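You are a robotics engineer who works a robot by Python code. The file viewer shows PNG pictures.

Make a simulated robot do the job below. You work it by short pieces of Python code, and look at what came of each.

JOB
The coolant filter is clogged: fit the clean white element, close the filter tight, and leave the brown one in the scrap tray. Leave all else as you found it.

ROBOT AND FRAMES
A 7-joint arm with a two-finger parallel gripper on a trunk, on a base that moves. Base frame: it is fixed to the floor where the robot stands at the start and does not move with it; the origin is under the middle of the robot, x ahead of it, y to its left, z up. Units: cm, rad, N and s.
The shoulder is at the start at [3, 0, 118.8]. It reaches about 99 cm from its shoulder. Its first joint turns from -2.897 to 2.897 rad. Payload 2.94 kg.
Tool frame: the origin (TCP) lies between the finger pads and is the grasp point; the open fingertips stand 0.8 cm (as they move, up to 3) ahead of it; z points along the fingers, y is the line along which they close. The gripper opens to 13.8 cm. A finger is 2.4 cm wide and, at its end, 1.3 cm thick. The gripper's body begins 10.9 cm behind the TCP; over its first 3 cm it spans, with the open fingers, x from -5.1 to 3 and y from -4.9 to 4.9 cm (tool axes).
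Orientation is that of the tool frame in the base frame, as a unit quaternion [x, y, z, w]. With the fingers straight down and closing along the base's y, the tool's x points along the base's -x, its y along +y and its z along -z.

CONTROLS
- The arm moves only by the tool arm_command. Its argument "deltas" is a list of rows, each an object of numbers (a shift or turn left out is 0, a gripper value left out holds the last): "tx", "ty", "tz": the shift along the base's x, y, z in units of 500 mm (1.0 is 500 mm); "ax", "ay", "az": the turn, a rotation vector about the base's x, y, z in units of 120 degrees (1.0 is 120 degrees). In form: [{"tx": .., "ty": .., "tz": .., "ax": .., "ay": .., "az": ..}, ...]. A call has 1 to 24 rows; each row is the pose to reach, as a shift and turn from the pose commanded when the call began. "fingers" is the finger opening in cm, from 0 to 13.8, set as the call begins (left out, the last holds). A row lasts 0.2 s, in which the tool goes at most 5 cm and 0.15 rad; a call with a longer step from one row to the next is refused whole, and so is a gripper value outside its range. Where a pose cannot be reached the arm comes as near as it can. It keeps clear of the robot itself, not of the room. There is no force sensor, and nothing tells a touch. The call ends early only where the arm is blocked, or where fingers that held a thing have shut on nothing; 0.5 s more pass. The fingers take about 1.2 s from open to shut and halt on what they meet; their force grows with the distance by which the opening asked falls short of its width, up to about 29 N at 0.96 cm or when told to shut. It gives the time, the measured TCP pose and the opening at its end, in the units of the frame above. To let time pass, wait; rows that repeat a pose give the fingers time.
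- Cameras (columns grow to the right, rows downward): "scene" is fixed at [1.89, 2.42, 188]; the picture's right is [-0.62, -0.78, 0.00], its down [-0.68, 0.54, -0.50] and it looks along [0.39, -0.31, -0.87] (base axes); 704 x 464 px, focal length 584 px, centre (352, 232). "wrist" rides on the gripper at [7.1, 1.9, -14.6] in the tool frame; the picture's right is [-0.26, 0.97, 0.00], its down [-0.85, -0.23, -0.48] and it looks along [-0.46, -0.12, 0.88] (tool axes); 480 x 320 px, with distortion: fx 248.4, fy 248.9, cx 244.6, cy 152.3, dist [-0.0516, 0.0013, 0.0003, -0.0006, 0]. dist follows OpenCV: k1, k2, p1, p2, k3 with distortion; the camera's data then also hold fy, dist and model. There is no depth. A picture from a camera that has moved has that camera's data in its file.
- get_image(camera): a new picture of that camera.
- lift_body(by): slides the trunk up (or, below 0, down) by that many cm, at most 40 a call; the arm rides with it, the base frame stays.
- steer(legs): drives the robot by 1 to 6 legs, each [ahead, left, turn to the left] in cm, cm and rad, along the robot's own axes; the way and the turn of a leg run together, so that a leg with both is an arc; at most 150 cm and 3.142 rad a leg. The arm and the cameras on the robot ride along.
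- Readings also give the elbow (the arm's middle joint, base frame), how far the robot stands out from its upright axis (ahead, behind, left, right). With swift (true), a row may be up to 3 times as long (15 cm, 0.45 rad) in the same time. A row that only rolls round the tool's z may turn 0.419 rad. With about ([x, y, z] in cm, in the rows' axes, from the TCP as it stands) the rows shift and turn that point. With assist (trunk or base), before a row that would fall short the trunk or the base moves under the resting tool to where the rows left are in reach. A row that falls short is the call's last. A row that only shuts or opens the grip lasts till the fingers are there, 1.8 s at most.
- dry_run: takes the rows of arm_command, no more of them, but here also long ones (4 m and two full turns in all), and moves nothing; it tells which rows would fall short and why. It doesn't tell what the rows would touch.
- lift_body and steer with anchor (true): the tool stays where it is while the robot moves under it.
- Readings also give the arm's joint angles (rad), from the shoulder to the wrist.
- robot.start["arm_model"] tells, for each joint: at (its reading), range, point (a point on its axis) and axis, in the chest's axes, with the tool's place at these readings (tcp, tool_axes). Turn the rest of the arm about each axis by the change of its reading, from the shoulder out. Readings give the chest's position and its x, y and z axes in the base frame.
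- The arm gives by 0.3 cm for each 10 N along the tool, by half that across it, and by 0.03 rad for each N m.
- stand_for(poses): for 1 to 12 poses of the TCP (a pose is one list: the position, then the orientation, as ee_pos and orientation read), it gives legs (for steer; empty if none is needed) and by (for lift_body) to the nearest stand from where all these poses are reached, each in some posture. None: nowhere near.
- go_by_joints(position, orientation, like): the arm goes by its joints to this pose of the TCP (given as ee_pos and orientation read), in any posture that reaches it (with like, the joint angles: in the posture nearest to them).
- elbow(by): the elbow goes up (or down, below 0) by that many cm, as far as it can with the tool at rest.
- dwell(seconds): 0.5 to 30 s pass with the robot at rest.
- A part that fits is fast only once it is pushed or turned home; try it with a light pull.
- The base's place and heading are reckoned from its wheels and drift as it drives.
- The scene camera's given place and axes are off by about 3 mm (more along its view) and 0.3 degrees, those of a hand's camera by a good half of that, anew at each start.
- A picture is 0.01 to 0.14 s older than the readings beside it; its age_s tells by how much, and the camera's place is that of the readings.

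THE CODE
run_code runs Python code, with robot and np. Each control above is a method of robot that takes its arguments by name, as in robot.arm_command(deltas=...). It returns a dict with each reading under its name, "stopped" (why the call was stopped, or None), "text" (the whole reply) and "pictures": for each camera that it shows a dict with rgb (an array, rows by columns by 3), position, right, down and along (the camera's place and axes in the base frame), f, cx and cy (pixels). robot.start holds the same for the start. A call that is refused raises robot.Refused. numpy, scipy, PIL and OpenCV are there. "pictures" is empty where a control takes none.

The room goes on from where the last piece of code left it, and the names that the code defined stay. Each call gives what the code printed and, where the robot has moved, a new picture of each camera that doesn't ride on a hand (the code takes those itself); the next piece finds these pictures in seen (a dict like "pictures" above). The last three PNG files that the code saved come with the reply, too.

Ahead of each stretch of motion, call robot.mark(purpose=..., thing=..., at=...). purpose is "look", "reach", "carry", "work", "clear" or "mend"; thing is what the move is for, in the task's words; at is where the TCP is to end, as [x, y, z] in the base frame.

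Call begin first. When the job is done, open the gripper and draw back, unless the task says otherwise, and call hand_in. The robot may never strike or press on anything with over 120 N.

Request:
begin()

```text
The code runs in /workdir/runs/start0.
clock: 0.0
ee_pos: [8.26, -43.81, 112.75]
orientation: [-0.001, 1.0, 0.001, 0.0]
finger_gap: 13.82
joint angles: [1.559, 0.232, 0.124, 1.817, -0.031, 1.093, -1.422]
elbow: [3.56, -11.55, 153.12]
trunk travel left (down, up): [-40.8, 4.6]
robot x, y, heading: [0.07, -0.2, 0.001]
stands out: [28.3, 28.3, 28.3, 53.2]
chest position: [-0.11, -0.09, 118.7]
chest axes: [[1.0, 0.0, 0.0], [0.0, 1.0, 0.0], [0.0, 0.0, 1.0]]
at 0 s; pictures: scene
```

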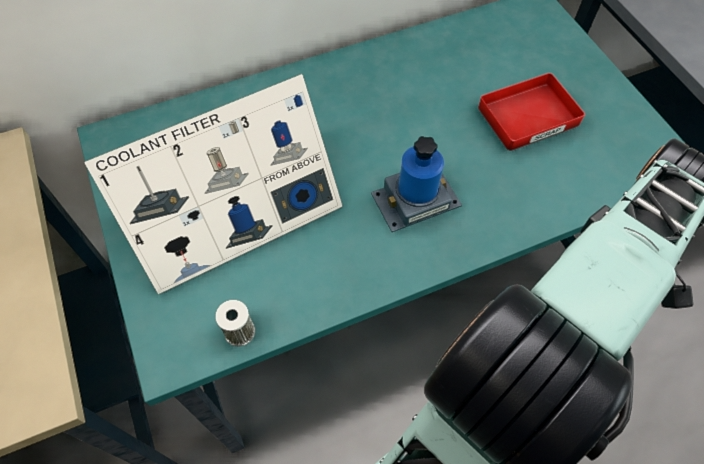

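```python
from PIL import Image
import cv2
s=robot.start
print({k:v for k,v in s.items() if k not in('pictures',)})
p=robot.get_image(camera='scene')['pictures']['scene']
print({k:v for k,v in p.items() if k!='rgb'})
S0=p
def crop(p,box,k,name):
    im=Image.fromarray(p['rgb']).crop(box); im=im.resize((im.width*k,im.height*k),Image.LANCZOS); im.save(name)
crop(p,(70,60,360,300),4,'a.png')
crop(p,(360,120,480,240),8,'b.png')
w=robot.get_image(camera='wrist')['pictures']['wrist']
print({k:v for k,v in w.items() if k!='rgb'})
crop(w,(0,0,480,320),2,'c.png')
```

```text
{'stopped': None, 'text': 'clock: 0.0\nee_pos: [8.26, -43.81, 112.75]\norientation: [-0.001, 1.0, 0.001, 0.0]\nfinger_gap: 13.82\njoint angles: [1.559, 0.232, 0.124, 1.817, -0.031, 1.093, -1.422]\nelbow: [3.56, -11.55, 153.12]\ntrunk travel left (down, up): [-40.8, 4.6]\nrobot x, y, heading: [0.07, -0.2, 0.001]\nstands out: [28.3, 28.3, 28.3, 53.2]\nchest position: [-0.11, -0.09, 118.7]\nchest axes: [[1.0, 0.0, 0.0], [0.0, 1.0, 0.0], [0.0, 0.0, 1.0]]', 'clock': 0.0, 'ee_pos': [8.26, -43.81, 112.75], 'orientation': [-0.001, 1.0, 0.001, 0.0], 'finger_gap': 13.82, 'joint angles': [1.559, 0.232, 0.124, 1.817, -0.031, 1.093, -1.422], 'elbow': [3.56, -11.55, 153.12], 'trunk travel left (down, up)': [-40.8, 4.6], 'robot x, y, heading': [0.07, -0.2, 0.001], 'stands out': [28.3, 28.3, 28.3, 53.2], 'chest position': [-0.11, -0.09, 118.7], 'chest axes': [[1.0, 0.0, 0.0], [0.0, 1.0, 0.0], [0.0, 0.0, 1.0]], 'arm_model': {'at': [1.55858, 0.23248, 0.12427, 1.81759, -0.03211, 1.09345, -1.42279], 'range': [[-2.86234, 2.86234], [-1.46608, 2.05949], [-2.56563, 2.56563], [0.03491, 2.56563], [-2.86234, 2.86234], [-2.00713, 2.00713], [-3.00197, 3.00197]], 'point': [[3.0, 0.0, -14.0], [3.0, 0.0, 0.0], [3.03, -2.49, 10.51], [3.57,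 -11.59, 34.25], [5.16, -23.0, 32.14], [8.27, -43.91, 21.21], [8.27, -43.91, 14.21]], 'axis': [[0.0, 0.0, -1.0], [0.9999, 0.0122, 0.0], [0.0028, -0.2303, 0.9731], [0.9907, 0.1328, 0.0286], [0.131, -0.8785, -0.4594], [0.9891, 0.1475, 0.0], [0.0, -0.0001, -1.0]], 'slides': [False, False, False, False, False, False, False], 'tcp': [8.27, -43.91, -5.99], 'tool_axes': [[-1.0, -0.0001, 0.0], [-0.0001, 1.0, -0.0001], [0.0, -0.0001, -1.0]]}}
{'position': array([  1.89,   2.42, 188.  ]), 'right': array([-0.6206, -0.7841,  0.    ]), 'down': array([-0.6796,  0.5379, -0.4988]), 'along': array([ 0.3911, -0.3096, -0.8667]), 'f': 583.8, 'cx': 352.0, 'cy': 232.0, 'age_s': 0.071}
{'position': array([  1.27, -42.  , 127.38]), 'right': array([0.2623, 0.965 , 0.    ]), 'down': array([ 0.8482, -0.2306,  0.4769]), 'along': array([ 0.4602, -0.125 , -0.879 ]), 'f': 248.4, 'cx': 244.6, 'cy': 152.3, 'fy': 248.9, 'dist': array([-0.0516,  0.0013,  0.0003, -0.0006,  0.    ]), 'model': 'radial', 'age_s': 0.049}
at 0 s; pictures: a.png, b.png, c.png
```

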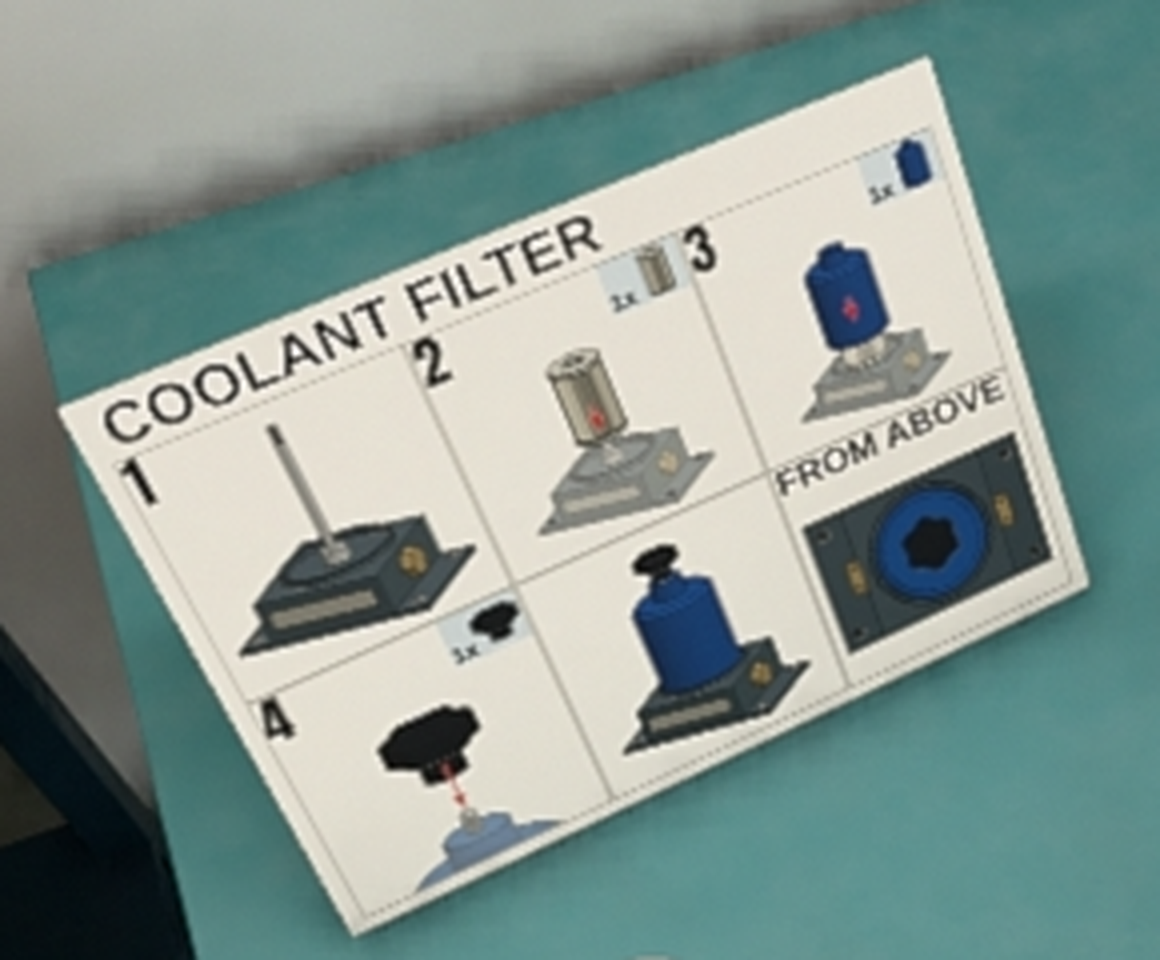

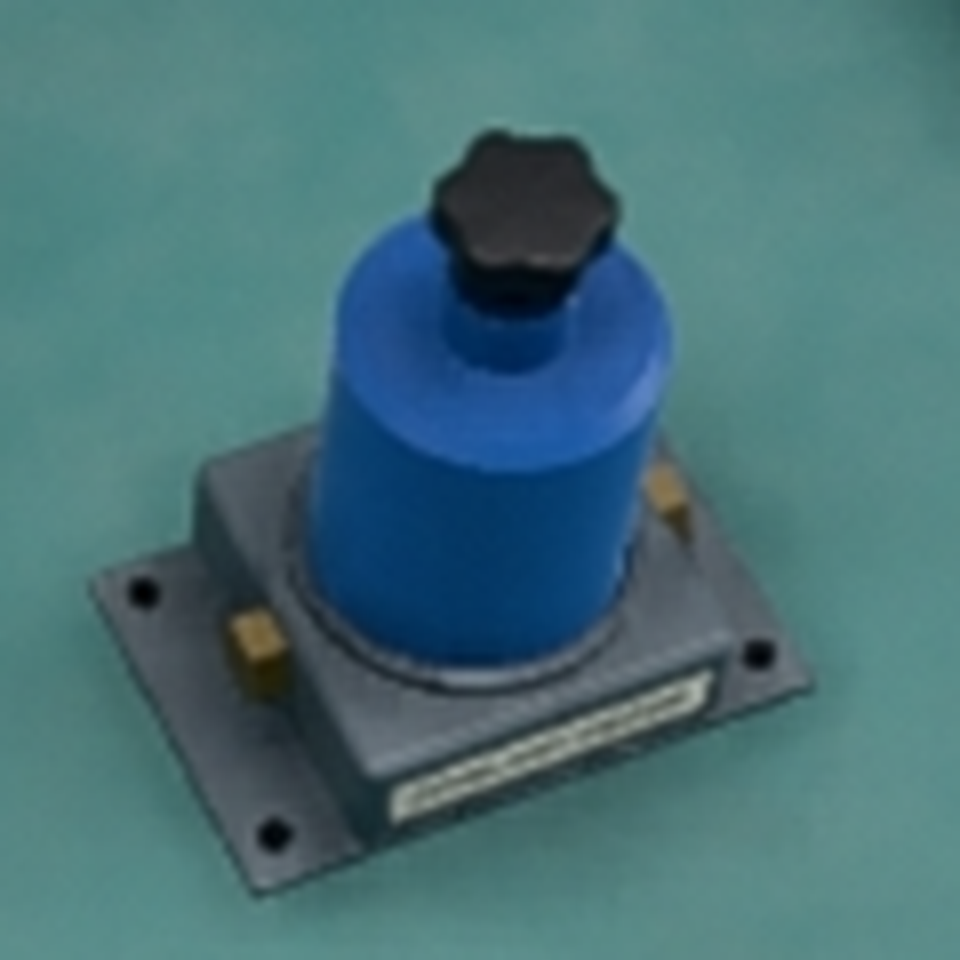

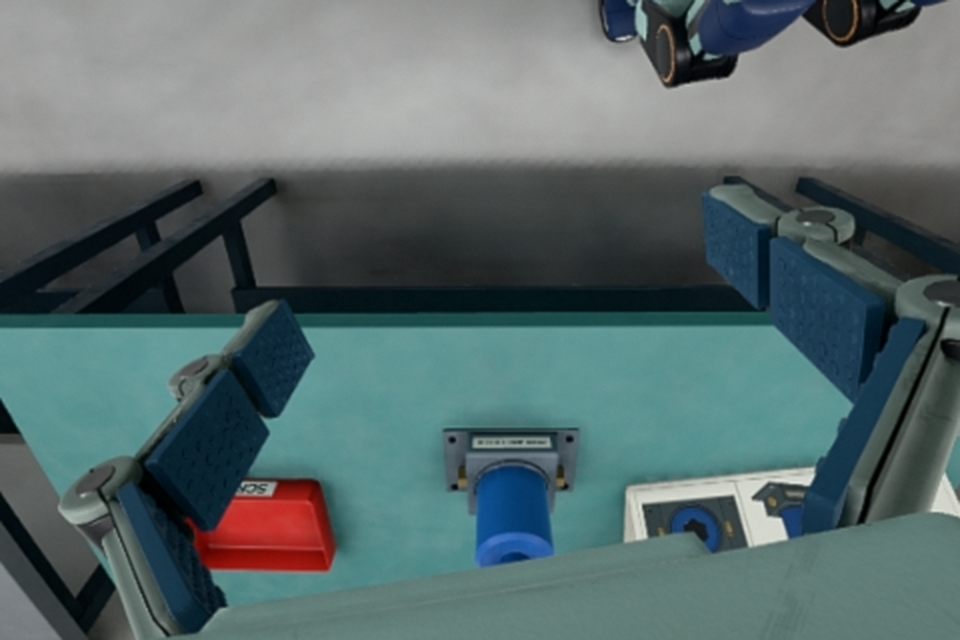

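```python
def ray(p,u,v):
    if 'dist' in p:
        K=np.array([[p['f'],0,p['cx']],[0,p['fy'],p['cy']],[0,0,1]])
        x,y=cv2.undistortPoints(np.array([[[u,v]]],float),K,np.array(p['dist']))[0,0]
    else: x,y=(u-p['cx'])/p['f'],(v-p['cy'])/p['f']
    d=x*np.array(p['right'])+y*np.array(p['down'])+np.array(p['along']); return np.array(p['position'],float),d/np.linalg.norm(d)
def onz(p,u,v,z):
    o,d=ray(p,u,v); return o+d*(z-o[2])/d[2]
def tri(*obs):
    A=np.zeros((3,3));b=np.zeros(3);R=[]
    for p,u,v in obs:
        o,d=ray(p,u,v);M=np.eye(3)-np.outer(d,d);A+=M;b+=M@o;R.append((M,o))
    x=np.linalg.solve(A,b); return x.round(2),[round(float(np.linalg.norm(M@(x-o))),2) for M,o in R]
def proj(p,X):
    X=np.atleast_2d(np.array(X,float))-np.array(p['position'])
    c=np.stack([X@np.array(p['right']),X@np.array(p['down']),X@np.array(p['along'])],1)
    if 'dist' in p:
        K=np.array([[p['f'],0,p['cx']],[0,p['fy'],p['cy']],[0,0,1]])
        return cv2.projectPoints(c,np.zeros(3),np.zeros(3),K,np.array(p['dist']))[0][:,0]
    return np.stack([p['cx']+p['f']*c[:,0]/c[:,2],p['cy']+p['f']*c[:,1]/c[:,2]],1)
W0=w
crop(w,(210,200,300,290),10,'a.png')
crop(S0,(200,285,280,360),12,'b.png')
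crop(S0,(465,60,600,160),7,'c.png')
```

```text
at 0 s; pictures: a.png, b.png, c.png
```

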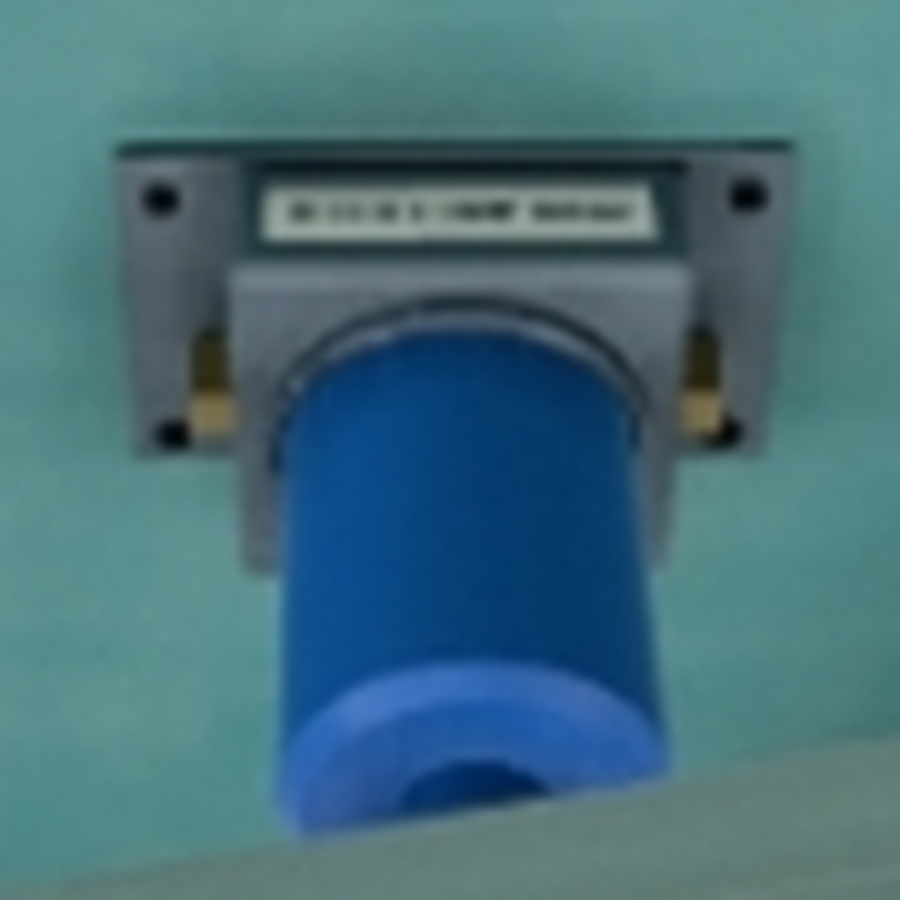

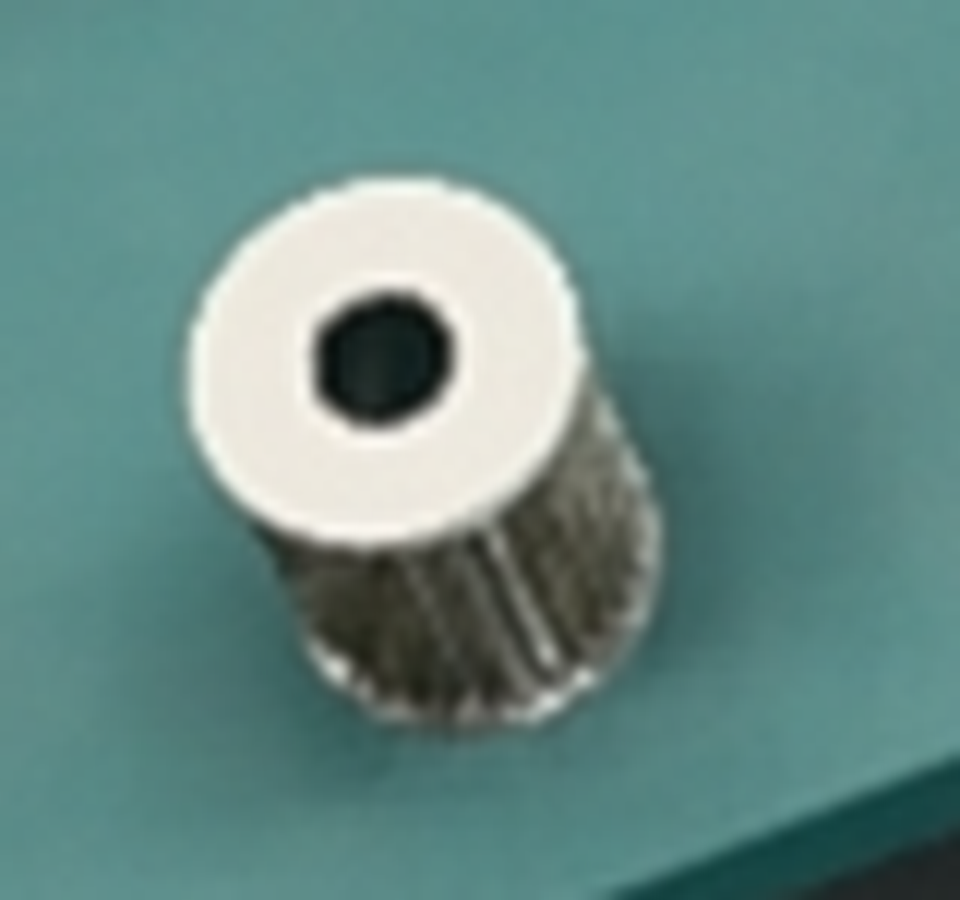

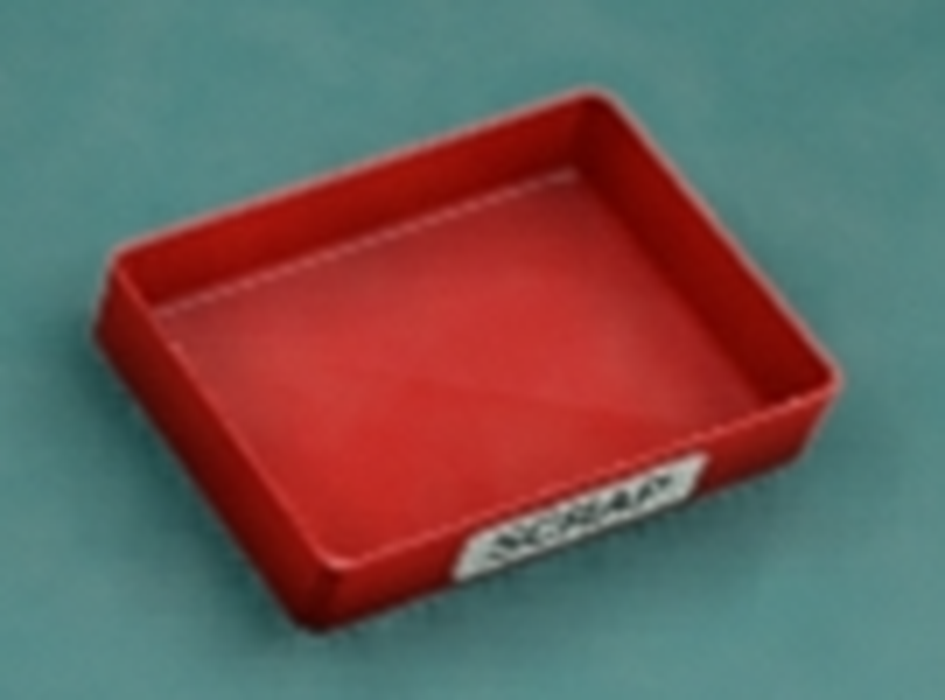

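```python
sc=lambda u,v:(S0,360+u/8,120+v/8)
wr=lambda u,v:(W0,210+u/10,200+v/10)
for a,b in [((759,655),(160,198)),((274,833),(747,194)),((143,593),(725,433)),((733,635),(230,264)),((372,778),(690,262)),((203,465),(665,570)),((815,686),(114,157)),((256,892),(796,153))]:
    print(tri(sc(*a),wr(*b)))
```

```text
(array([ 41.91, -57.68,  81.93]), [0.11, 0.11])
(array([ 45.87, -43.83,  81.67]), [0.06, 0.06])
(array([ 53.81, -45.91,  81.87]), [0.09, 0.09])
(array([ 41.57, -55.72,  85.05]), [0.03, 0.03])
(array([ 44.09, -45.34,  85.25]), [0.08, 0.08])
(array([ 54.12, -48.03,  85.54]), [0.01, 0.01])
(array([ 40.3 , -58.29,  81.9 ]), [0.2, 0.2])
(array([ 44.87, -42.38,  81.59]), [0.13, 0.13])
at 0 s; pictures: none, as the robot has not moved
```

```python
def onaxis(p,u,v,xy):
    o,d=ray(p,u,v); t=(np.array(xy)-o[:2])@d[:2]/(d[:2]@d[:2]); return (o+t*d).round(2)
h=[onz(*sc(*a),81.85) for a in[(759,655),(274,833),(143,593)]];print(h,(h[0]+h[2])/2)
C=((h[0]+h[2])/2)[:2]
print('knob top',onaxis(*sc(525,198),C))
print('bowl top',onaxis(*sc(505,335),C))
for z,pts in [(100.5,[(432,205),(620,210),(490,133),(575,140),(565,268),(475,262)]),(95,[(335,330),(673,345),(500,473)]),(85.5,[(308,545),(628,570),(465,668)])]:
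    print(z,[ (onz(*sc(*a),z)[:2]-C).round(2) for a in pts])
se=lambda u,v:(S0,200+u/12,285+v/12)
print('el bottom',[onz(*se(*a),81.3).round(2) for a in [(320,665),(460,735),(590,690),(662,540)]])
for z in (87,88,89,90): print(z,[onz(*se(*a),z).round(2) for a in [(384,360),(186,385),(582,335),(313,365),(455,352)]])
st=lambda u,v:(S0,465+u/7,60+v/7)
print([onz(*st(*a),81.3).round(1) for a in [(95,335),(312,632),(800,460)]])
print([onz(*st(*a),85).round(1) for a in [(110,255),(330,568),(842,380),(597,88)]])
print('table',[onz(S0,*a,81.3).round(1) for a in [(146,402),(600,224),(78,128),(558,0),(680,140)]])
print('card',[onz(S0,*a,81.3).round(1) for a in [(159,294),(342,206)]])
```

```text
[array([ 41.87905489, -57.60328915,  81.85      ]), array([ 45.75287937, -43.69526747,  81.85      ]), array([ 53.75817994, -45.83058008,  81.85      ])] [ 47.81861742 -51.71693462  81.85      ]
knob top [ 47.8  -51.74 100.25]
bowl top [ 47.73 -51.8   94.88]
100.5 [array([1.05, 2.  ]), array([-1.81, -1.38]), array([ 1.82, -0.52]), array([ 0.41, -1.97]), array([-2.28,  0.79]), array([-0.84,  2.32])]
95 [array([2.57, 3.18]), array([-2.95, -3.05]), array([-3.17,  2.85])]
85.5 [array([2.62, 3.15]), array([-3.22, -2.95]), array([-2.85,  2.46])]
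el bottom [array([46.17, -2.18, 81.3 ]), array([43.82, -3.3 , 81.3 ]), array([43.16, -5.31, 81.3 ]), array([44.55, -7.6 , 81.3 ])]
87 [array([47.35, -5.33, 87.  ]), array([48.89, -2.73, 87.  ]), array([45.81, -7.94, 87.  ]), array([47.96, -4.43, 87.  ]), array([46.79, -6.26, 87.  ])]
88 [array([46.9 , -5.25, 88.  ]), array([48.43, -2.68, 88.  ]), array([45.37, -7.84, 88.  ]), array([47.5 , -4.36, 88.  ]), array([46.34, -6.17, 88.  ])]
89 [array([46.45, -5.18, 89.  ]), array([47.96, -2.63, 89.  ]), array([44.94, -7.74, 89.  ]), array([47.05, -4.3 , 89.  ]), array([45.9 , -6.09, 89.  ])]
90 [array([46. , -5.1, 90. ]), array([47.5 , -2.57, 90.  ]), array([44.5 , -7.64, 90.  ]), array([46.59, -4.23, 90.  ]), array([45.45, -6.  , 90.  ])]
[array([ 58.2, -80.9,  81.3]), array([ 44.6, -77.5,  81.3]), array([ 39.5, -95.6,  81.3])]
[array([ 58.4, -80.9,  85. ]), array([ 44.5, -77. ,  85. ]), array([ 39.6, -95.9,  85. ]), array([ 53.5, -99.5,  85. ])]
table [array([45.4, 15.5, 81.3]), array([ 18.9, -78.2,  81.3]), array([112.1,  -2.7,  81.3]), array([  72.5, -125.3,   81.3]), array([  22.1, -110.6,   81.3])]
card [array([62.7,  3.2, 81.3]), array([ 56.5, -38. ,  81.3])]
at 0 s; pictures: none, as the robot has not moved
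```

```python
from scipy.spatial.transform import Rotation as Rot
from scipy.interpolate import CubicSpline, PchipInterpolator
R0=np.diag([-1.,1,-1])
def Rz(a): return Rot.from_rotvec([0,0,a]).as_matrix()
def toolpt(p,r,u,v,axis,val):
    R=Rot.from_quat(r['orientation']).as_matrix(); o,d=ray(p,u,v); o=R.T@(o-np.array(r['ee_pos'])); d=R.T@d
    return (o+d*(val-o[axis])/d[axis]).round(2)
for a in [(283,300),(314,355),(228,362),(272,418)]: print(toolpt(W0,s,a[0]/2,a[1]/2,1,-6.91))
for a in [(703,193),(706,262),(770,228),(762,308)]: print(toolpt(W0,s,a[0]/2,a[1]/2,1,6.91))
cmd=np.array([8.26,-43.81,112.75,0.0])  # x,y,z,yaw commanded
def mkrows(P):
    return [dict(tx=float((q[0]-cmd[0])/50),ty=float((q[1]-cmd[1])/50),tz=float((q[2]-cmd[2])/50),az=float((q[3]-cmd[3])/np.radians(120))) for q in P]
def prof(n,ramp=0.25):
    t=(np.arange(n)+.5)/n; v=np.minimum(1,np.minimum(t,1-t)/ramp+0.15); return np.cumsum(v)/v.sum()
def path(way,v=4.0,w=0.145,blend=4.0,ramp=0.2,start=None):
    Wp=[np.array(cmd if start is None else start,float)]+[np.array(q,float) for q in way]
    D=[Wp[0]]
    for i in range(1,len(Wp)-1):
        a,b,c=Wp[i-1:i+2]; la=np.linalg.norm((a-b)[:3]); lc=np.linalg.norm((c-b)[:3])
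        p0=b+(a-b)*min(.5,blend/max(la,1e-6)); p1=b+(c-b)*min(.5,blend/max(lc,1e-6))
        D+=[(1-t)**2*p0+2*t*(1-t)*b+t*t*p1 for t in np.linspace(0,1,15)]
    D=np.array(D+[Wp[-1]]); dd=np.diff(D,axis=0)
    c=np.r_[0,np.cumsum(np.maximum(np.linalg.norm(dd[:,:3],axis=1)/v,abs(dd[:,3])/w)+1e-9)]
    n=max(1,int(np.ceil(c[-1])))
    while np.diff(np.r_[0,prof(n,ramp)]).max()*c[-1]>1.0: n+=1
    return np.stack([np.interp(prof(n,ramp)*c[-1],c,D[:,k]) for k in range(4)],1)
def yawof(r,near):
    R=Rot.from_quat(r['orientation']).as_matrix()@R0.T; a=np.arctan2(R[1,0],R[0,0]); return near+(a-near+np.pi)%(2*np.pi)-np.pi
LOG=[]
def show(r):
    R=Rot.from_quat(r['orientation']).as_matrix()
    print('t',r['clock'],'cmd',cmd.round(3),'err',(np.array(r['ee_pos'])-cmd[:3]).round(2),'yawerr',round(yawof(r,cmd[3])-cmd[3],3),'tilt',R[:2,2].round(3),'gap',r['finger_gap'],'j',r['joint angles'],'stop',r['stopped'])
def run(P,fingers=None):
    global cmd,last
    P=np.atleast_2d(np.array(P,float))
    for i in range(0,len(P),24):
        Q=P[i:i+24]; kw={} if fingers is None else dict(fingers=fingers)
        r=robot.arm_command(deltas=mkrows(Q),**kw); cmd=Q[-1].copy(); last=r; LOG.append((cmd.copy(),{k:v for k,v in r.items() if k!='pictures'})); show(r)
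        if r['stopped']: print(r['text']); raise RuntimeError('stopped')
    return r
PICS={}
def snap(name,cam='wrist',f=None,k=2):
    p=robot.get_image(camera=cam)['pictures'][cam]; p['r']={k_:v for k_,v in last.items() if k_!='pictures'}; p['cmd']=cmd.copy(); PICS[name]=p
    if f: crop(p,(0,0,p['rgb'].shape[1],p['rgb'].shape[0]),k,f)
    return p
P=path([[47.8,-51.75,109,-3.1]],ramp=0.1,w=0.148);print(len(P))
print(robot.dry_run(deltas=mkrows(P[:24]))['text'])
for ys in ([-1.5,-3,-3.42,-3.6,-3.8,-4,-4.2,-4.47],[1,1.8,2,2.2,2.4,2.6]):
    print(robot.dry_run(deltas=mkrows([[47.8,-51.75,101,y] for y in ys]))['text'])
```

```text
[ 1.33 -6.91 -0.01]
[-1.05 -6.91  0.1 ]
[ 1.51 -6.91 -3.86]
[-0.78 -6.91 -3.55]
[ 1.39  6.91 -0.17]
[-1.01  6.91  0.02]
[ 1.77  6.91 -4.23]
[-0.59  6.91 -3.8 ]
23
every row is in reach
would fall short: row 8 (row 8: joint 7 at its end (1 is at the shoulder); short by 0.0 cm and 0.262 rad; another posture of the arm reaches the last pose; with assist the robot looks for a place from which the rows are in reach)
would fall short: row 6 (row 6: joint 7 at its end (1 is at the shoulder); short by 0.0 cm and 0.087 rad; another posture of the arm reaches the last pose; with assist the robot looks for a place from which the rows are in reach)
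at 0 s; pictures: scene
```

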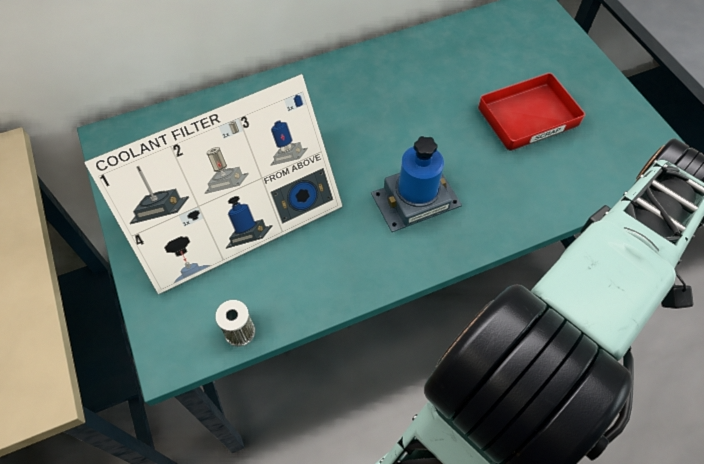

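```python
robot.mark(purpose='reach',thing='knob of the coolant filter',at=[47.8,-51.75,101])
P=path([[47.8,-51.75,107,-3.2]],ramp=0.1,w=0.148);print(len(P))
run(P,fingers=7.5)
p=snap('k1',f='a.png',k=3)
```

```text
24
t 5.3 cmd [ 47.8  -51.75 107.    -3.2 ] err [ 0.06  0.02 -0.16] yawerr -0.006 tilt [ 0. -0.] gap 7.49 j [0.771, 1.1, -0.328, 0.534, 0.291, 1.532, 2.267] stop None
at 5 s; pictures: scene, a.png
```

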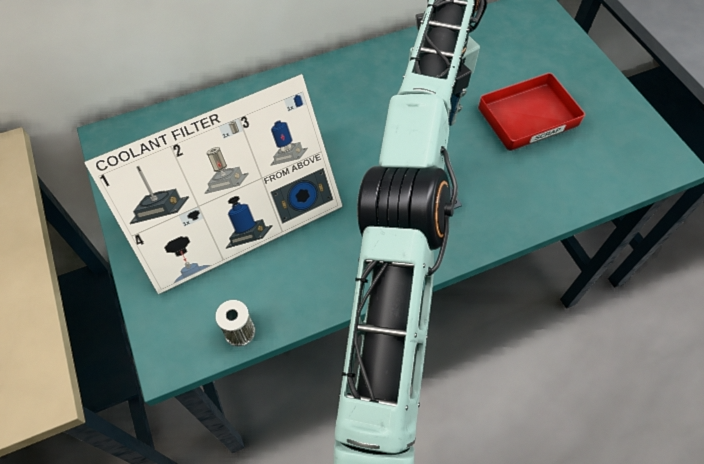

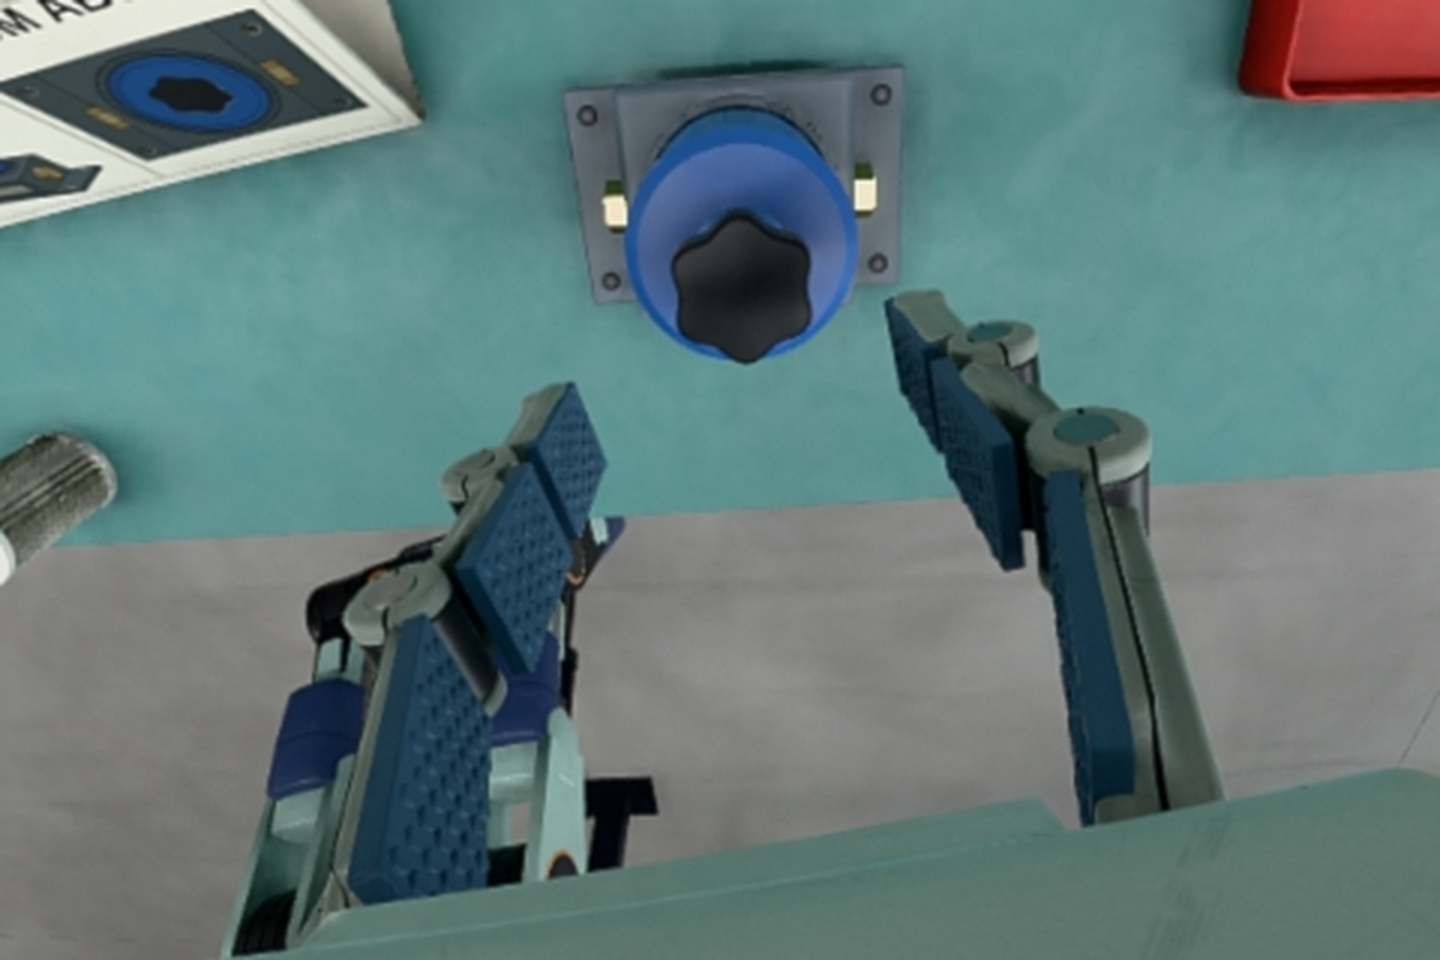

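```python
p=PICS['k1']; k3=lambda u,v:(p,u/3,v/3)
print(tri(k3(742,286),sc(525,198)))
for a,b,c in [((759,655),(160,198),(878,263)),((274,833),(747,194),(611,281)),((143,593),(725,433),(588,116))]: print(tri(sc(*a),wr(*b),k3(*c)))
L=np.array([onz(*k3(*a),100.0)[:2] for a in [(739,208),(808,247),(808,325),(747,364),(680,332),(673,256)]]);c=L.mean(0);print(c,np.linalg.norm(L-c,axis=1),np.degrees(np.arctan2(*(L-c).T[::-1]))%60)
for a in [(573,383),(607,462),(541,452),(578,538)]: print(toolpt(p,last,a[0]/3,a[1]/3,1,-3.75))
for a in [(884,303),(897,385),(925,372),(938,452)]: print(toolpt(p,last,a[0]/3,a[1]/3,1,3.75))
q=lambda y:list(Rot.from_matrix(Rz(y)@R0).as_quat())
poses=[[47.8,-51.7,z]+q(0) for z in (93,118)]+[[46.1,-5.1,z]+q(0) for z in (89,100)]+[[48,-87,z]+q(0) for z in (89,100)]
print(robot.stand_for(poses=poses)['text'])
print(last['text'])
```

```text
(array([ 48.69, -52.48,  98.77]), [0.2, 0.2])
(array([ 42.72, -58.29,  80.73]), [0.39, 0.3, 0.18])
(array([ 46.49, -44.06,  80.85]), [0.32, 0.23, 0.18])
(array([ 54.64, -46.23,  80.93]), [0.4, 0.29, 0.24])
[ 49.02902066 -52.40412671] [2.36901019 2.27574072 2.25183902 2.3243433  2.28666972 2.26044644] [43.92464548 45.47389994 43.19943746 45.00467022 45.4302537  44.52451847]
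[ 1.34 -3.75  2.21]
[-1.08 -3.75  2.4 ]
[ 1.29 -3.75 -1.33]
[-0.88 -3.75 -1.38]
[ 2.15  3.75 -0.12]
[0.16 3.75 0.18]
[ 2.14  3.75 -3.8 ]
[ 0.67  3.75 -3.85]
legs: [[7.5, -45.0, 0.0]]
by: 0.0
clock: 5.3
ee_pos: [47.86, -51.73, 106.84]
orientation: [1.0, -0.032, 0.0, 0.0]
finger_gap: 7.49
joint angles: [0.771, 1.1, -0.328, 0.534, 0.291, 1.532, 2.267]
elbow: [26.35, -24.3, 132.24]
joints allow a turn about the tool's z of: [0.698, -5.411]
trunk travel left (down, up): [-40.8, 4.6]
robot x, y, heading: [0.07, -0.2, 0.001]
stands out: [57.4, 28.3, 28.3, 57.9]
chest position: [-0.12, -0.07, 118.7]
chest axes: [[1.0, 0.0, 0.0001], [0.0, 1.0, -0.0002], [-0.0001, 0.0002, 1.0]]
at 5 s; pictures: scene
```

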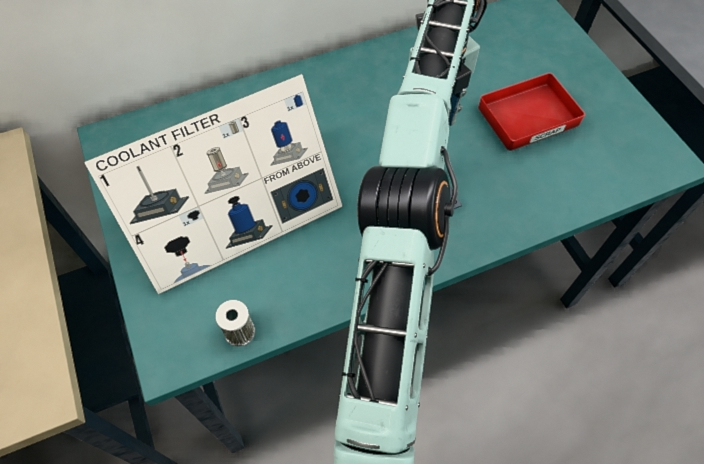

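```python
print([onz(S0,*a,0).round(1) for a in [(570,305),(625,283),(237,450)]], [onz(W0,a[0]/2,a[1]/2,0).round(1) for a in [(272,185),(197,187),(730,180)]])
print([onz(S0,*a,80.2).round(1) for a in [(146,402),(600,224),(700,184)]])
crop(PICS['k1'],(170,10,330,170),7,'a.png')
crop(W0,(280,0,480,60),5,'b.png')
```

```text
[array([  16.9, -105.9,    0. ]), array([  10.5, -127.5,    0. ]), array([48.2, 10.6,  0. ])] [array([  18.9, -105.5,    0. ]), array([  13.8, -125.1,   -0. ]), array([48.8, 10.1,  0. ])]
[array([45.8, 15.6, 80.2]), array([ 19. , -79.1,  80.2]), array([  11.9, -104.8,   80.2])]
at 5 s; pictures: a.png, b.png
```

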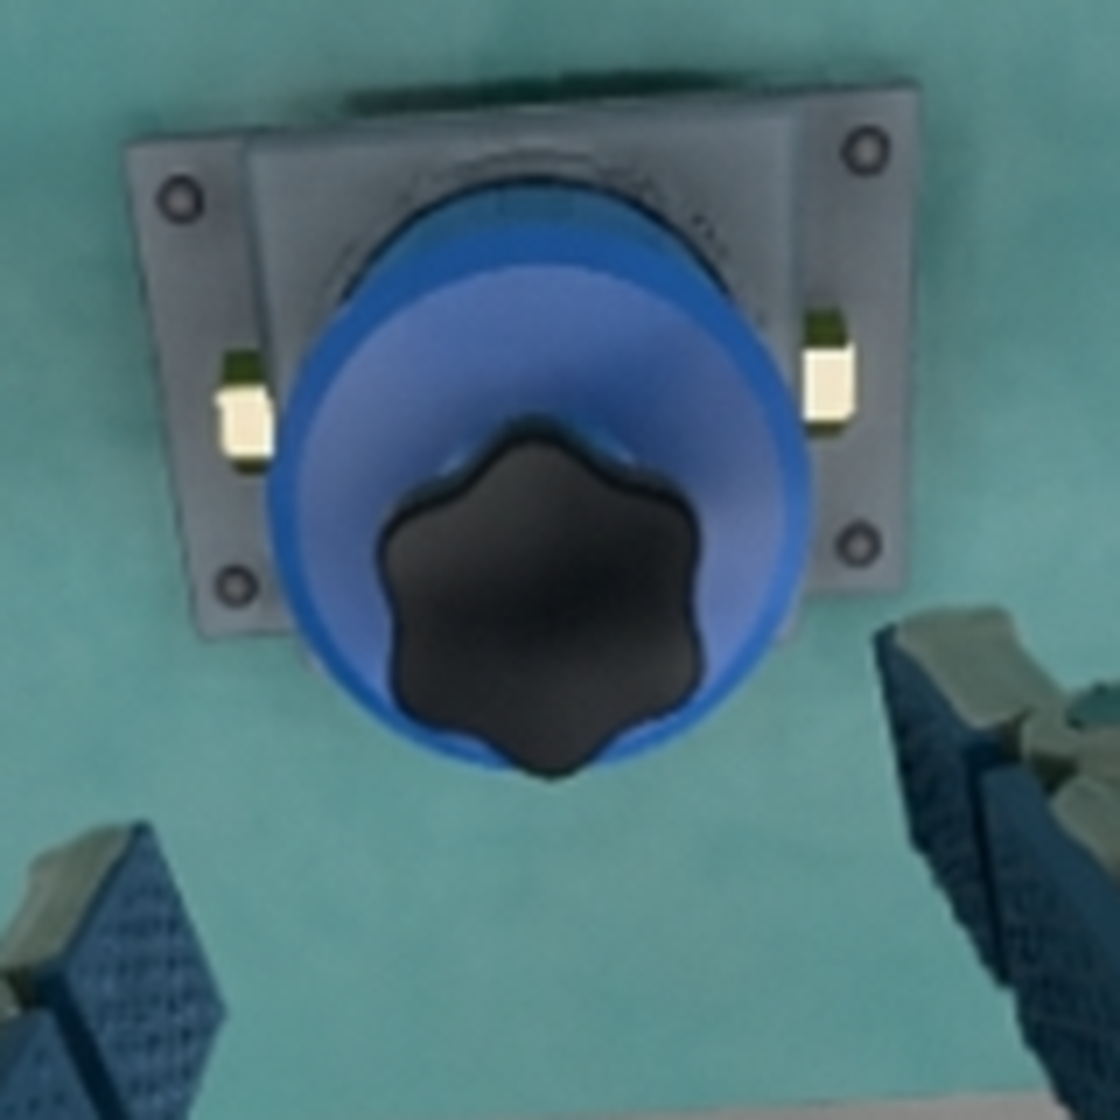

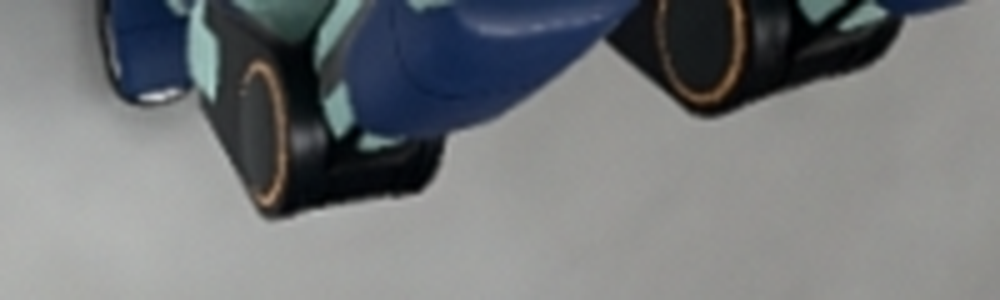

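```python
robot.mark(purpose='reach',thing='knob of the coolant filter',at=[48.7,-52.4,99.6])
r=robot.steer(legs=[[-5,-43,0]],anchor=True); last=r; print(r['text'])
p=snap('k2',f='a.png',k=3); crop(p,(170,10,330,170),7,'b.png')
S1=snap('s1','scene'); print({k:v for k,v in S1.items() if k not in('rgb','r')})
```

```text
clock: 14.4
ee_pos: [48.41, -50.37, 107.01]
orientation: [1.0, -0.028, 0.0, 0.0]
finger_gap: 7.49
joint angles: [-0.07, 0.476, -0.325, 1.662, 0.171, 1.031, 2.892]
elbow: [17.84, -41.34, 149.25]
trunk travel left (down, up): [-40.7, 4.6]
robot x, y, heading: [-4.41, -41.91, -0.001]
stands out: [62.4, 28.3, 28.3, 28.3]
chest position: [-4.59, -41.62, 118.73]
chest axes: [[1.0, 0.0031, 0.0002], [-0.0031, 1.0, -0.0002], [-0.0002, 0.0002, 1.0]]
{'position': array([  1.89,   2.42, 188.  ]), 'right': array([-0.6206, -0.7841,  0.    ]), 'down': array([-0.6796,  0.5379, -0.4988]), 'along': array([ 0.3911, -0.3096, -0.8667]), 'f': 583.8, 'cx': 352.0, 'cy': 232.0, 'age_s': 0.056, 'cmd': array([ 47.8 , -51.75, 107.  ,  -3.2 ])}
at 14 s; pictures: scene, a.png, b.png
```

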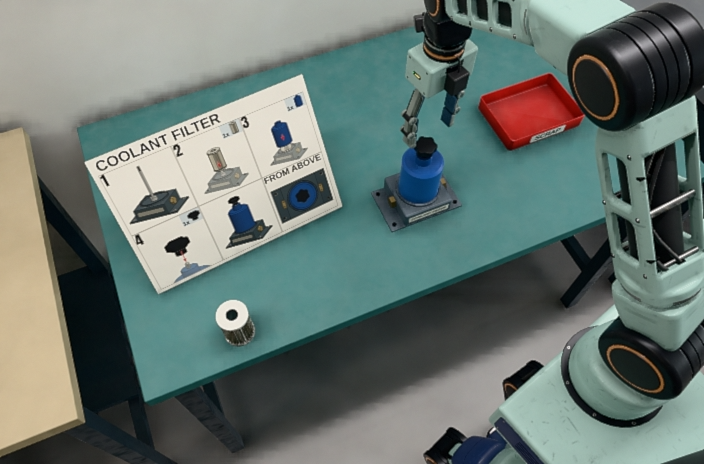

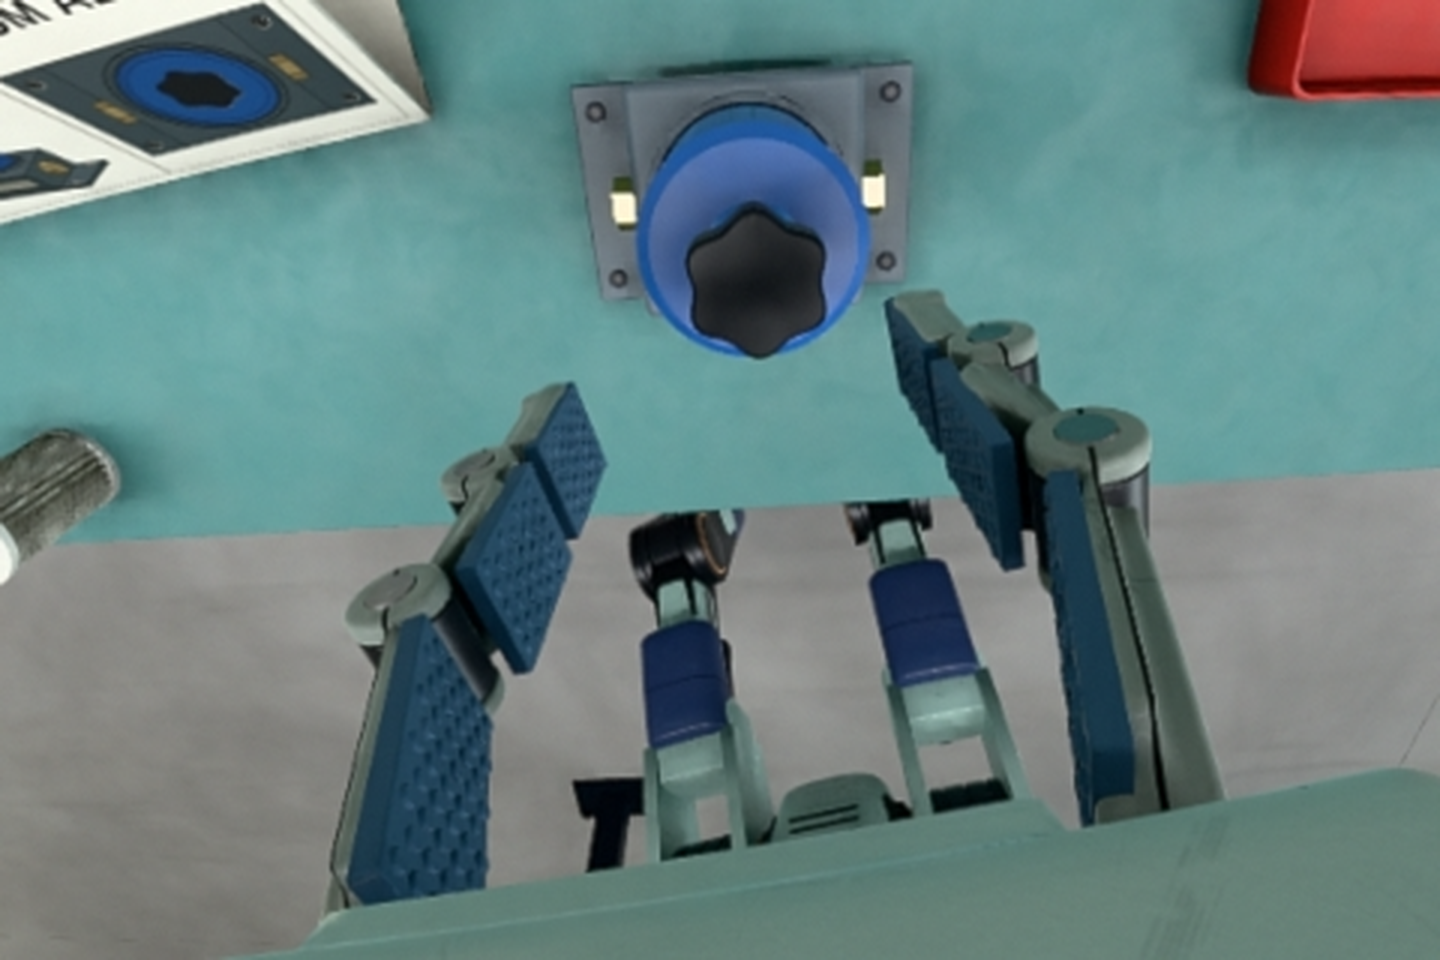

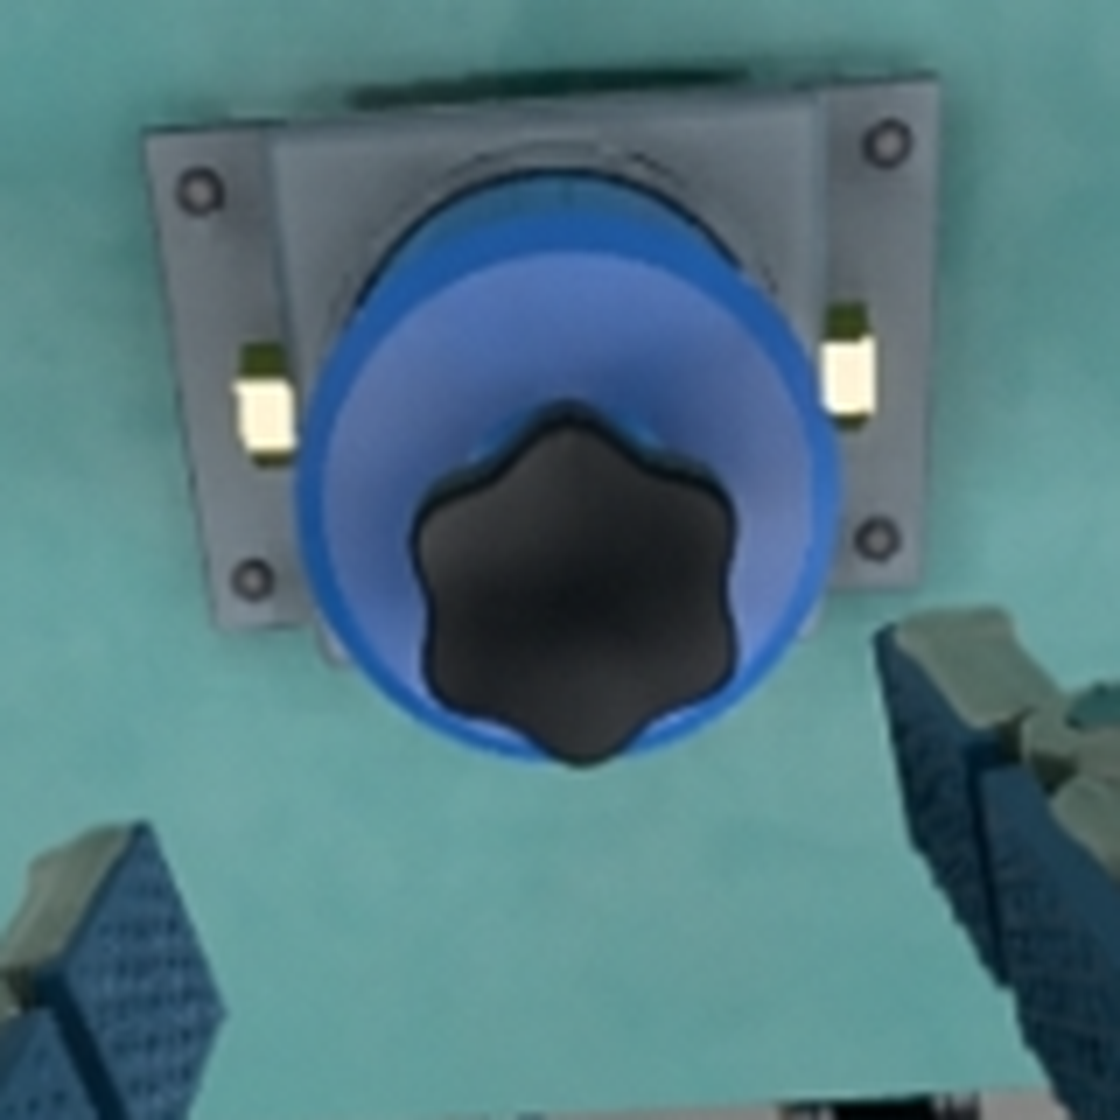

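```python
def snapavg(name,cam='wrist',n=5):
    p=snap(name,cam); A=[p['rgb'].astype(float)]+[robot.get_image(camera=cam)['pictures'][cam]['rgb'].astype(float) for _ in range(n-1)]
    p['rgb']=np.mean(A,0).round().astype(np.uint8); return p
def gcrop(p,box,k,name,g=0.7,pts=None):
    a=(255*(p['rgb']/255.)**g).astype(np.uint8)
    im=Image.fromarray(a).crop(box); im=np.array(im.resize((im.width*k,im.height*k),Image.BICUBIC))
    if pts is not None:
        for u,v in pts:
            cv2.circle(im,(int(round((u-box[0])*k-.5)),int(round((v-box[1])*k-.5))),1,(255,0,0),-1)
    Image.fromarray(im).save(name)
gcrop(PICS['k2'],(160,85,340,205),8,'a.png')
gcrop(S1,(385,70,485,180),10,'b.png')
for n in ('k1','k2'):
    p=PICS[n];R=Rot.from_quat(p['r']['orientation']).as_matrix()
    print(R.T@(p['position']-p['r']['ee_pos']),R.T@p['right'],R.T@p['down'],R.T@p['along'])
p=W0;R=Rot.from_quat(s['orientation']).as_matrix();print(R.T@(p['position']-s['ee_pos']),R.T@p['right'],R.T@p['down'],R.T@p['along'])
```

```text
[  7.21153571   1.98299086 -14.83      ] [-0.26009665  0.96560469  0.0017    ] [-0.84910653 -0.22787899 -0.4765    ] [-0.4597492  -0.12526243  0.8791    ]
[  7.19368943   1.8303367  -14.6       ] [-0.26078825  0.96540527  0.0012    ] [-0.84893595 -0.22885539 -0.4763    ] [-0.45943047 -0.12528835  0.8793    ]
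[  6.98633677   1.85323267 -14.62633677] [-0.26422947  0.96447154  0.00192947] [-0.84773806 -0.23134168 -0.47736194] [-0.45994732 -0.12767789  0.87874732]
at 14 s; pictures: a.png, b.png
```

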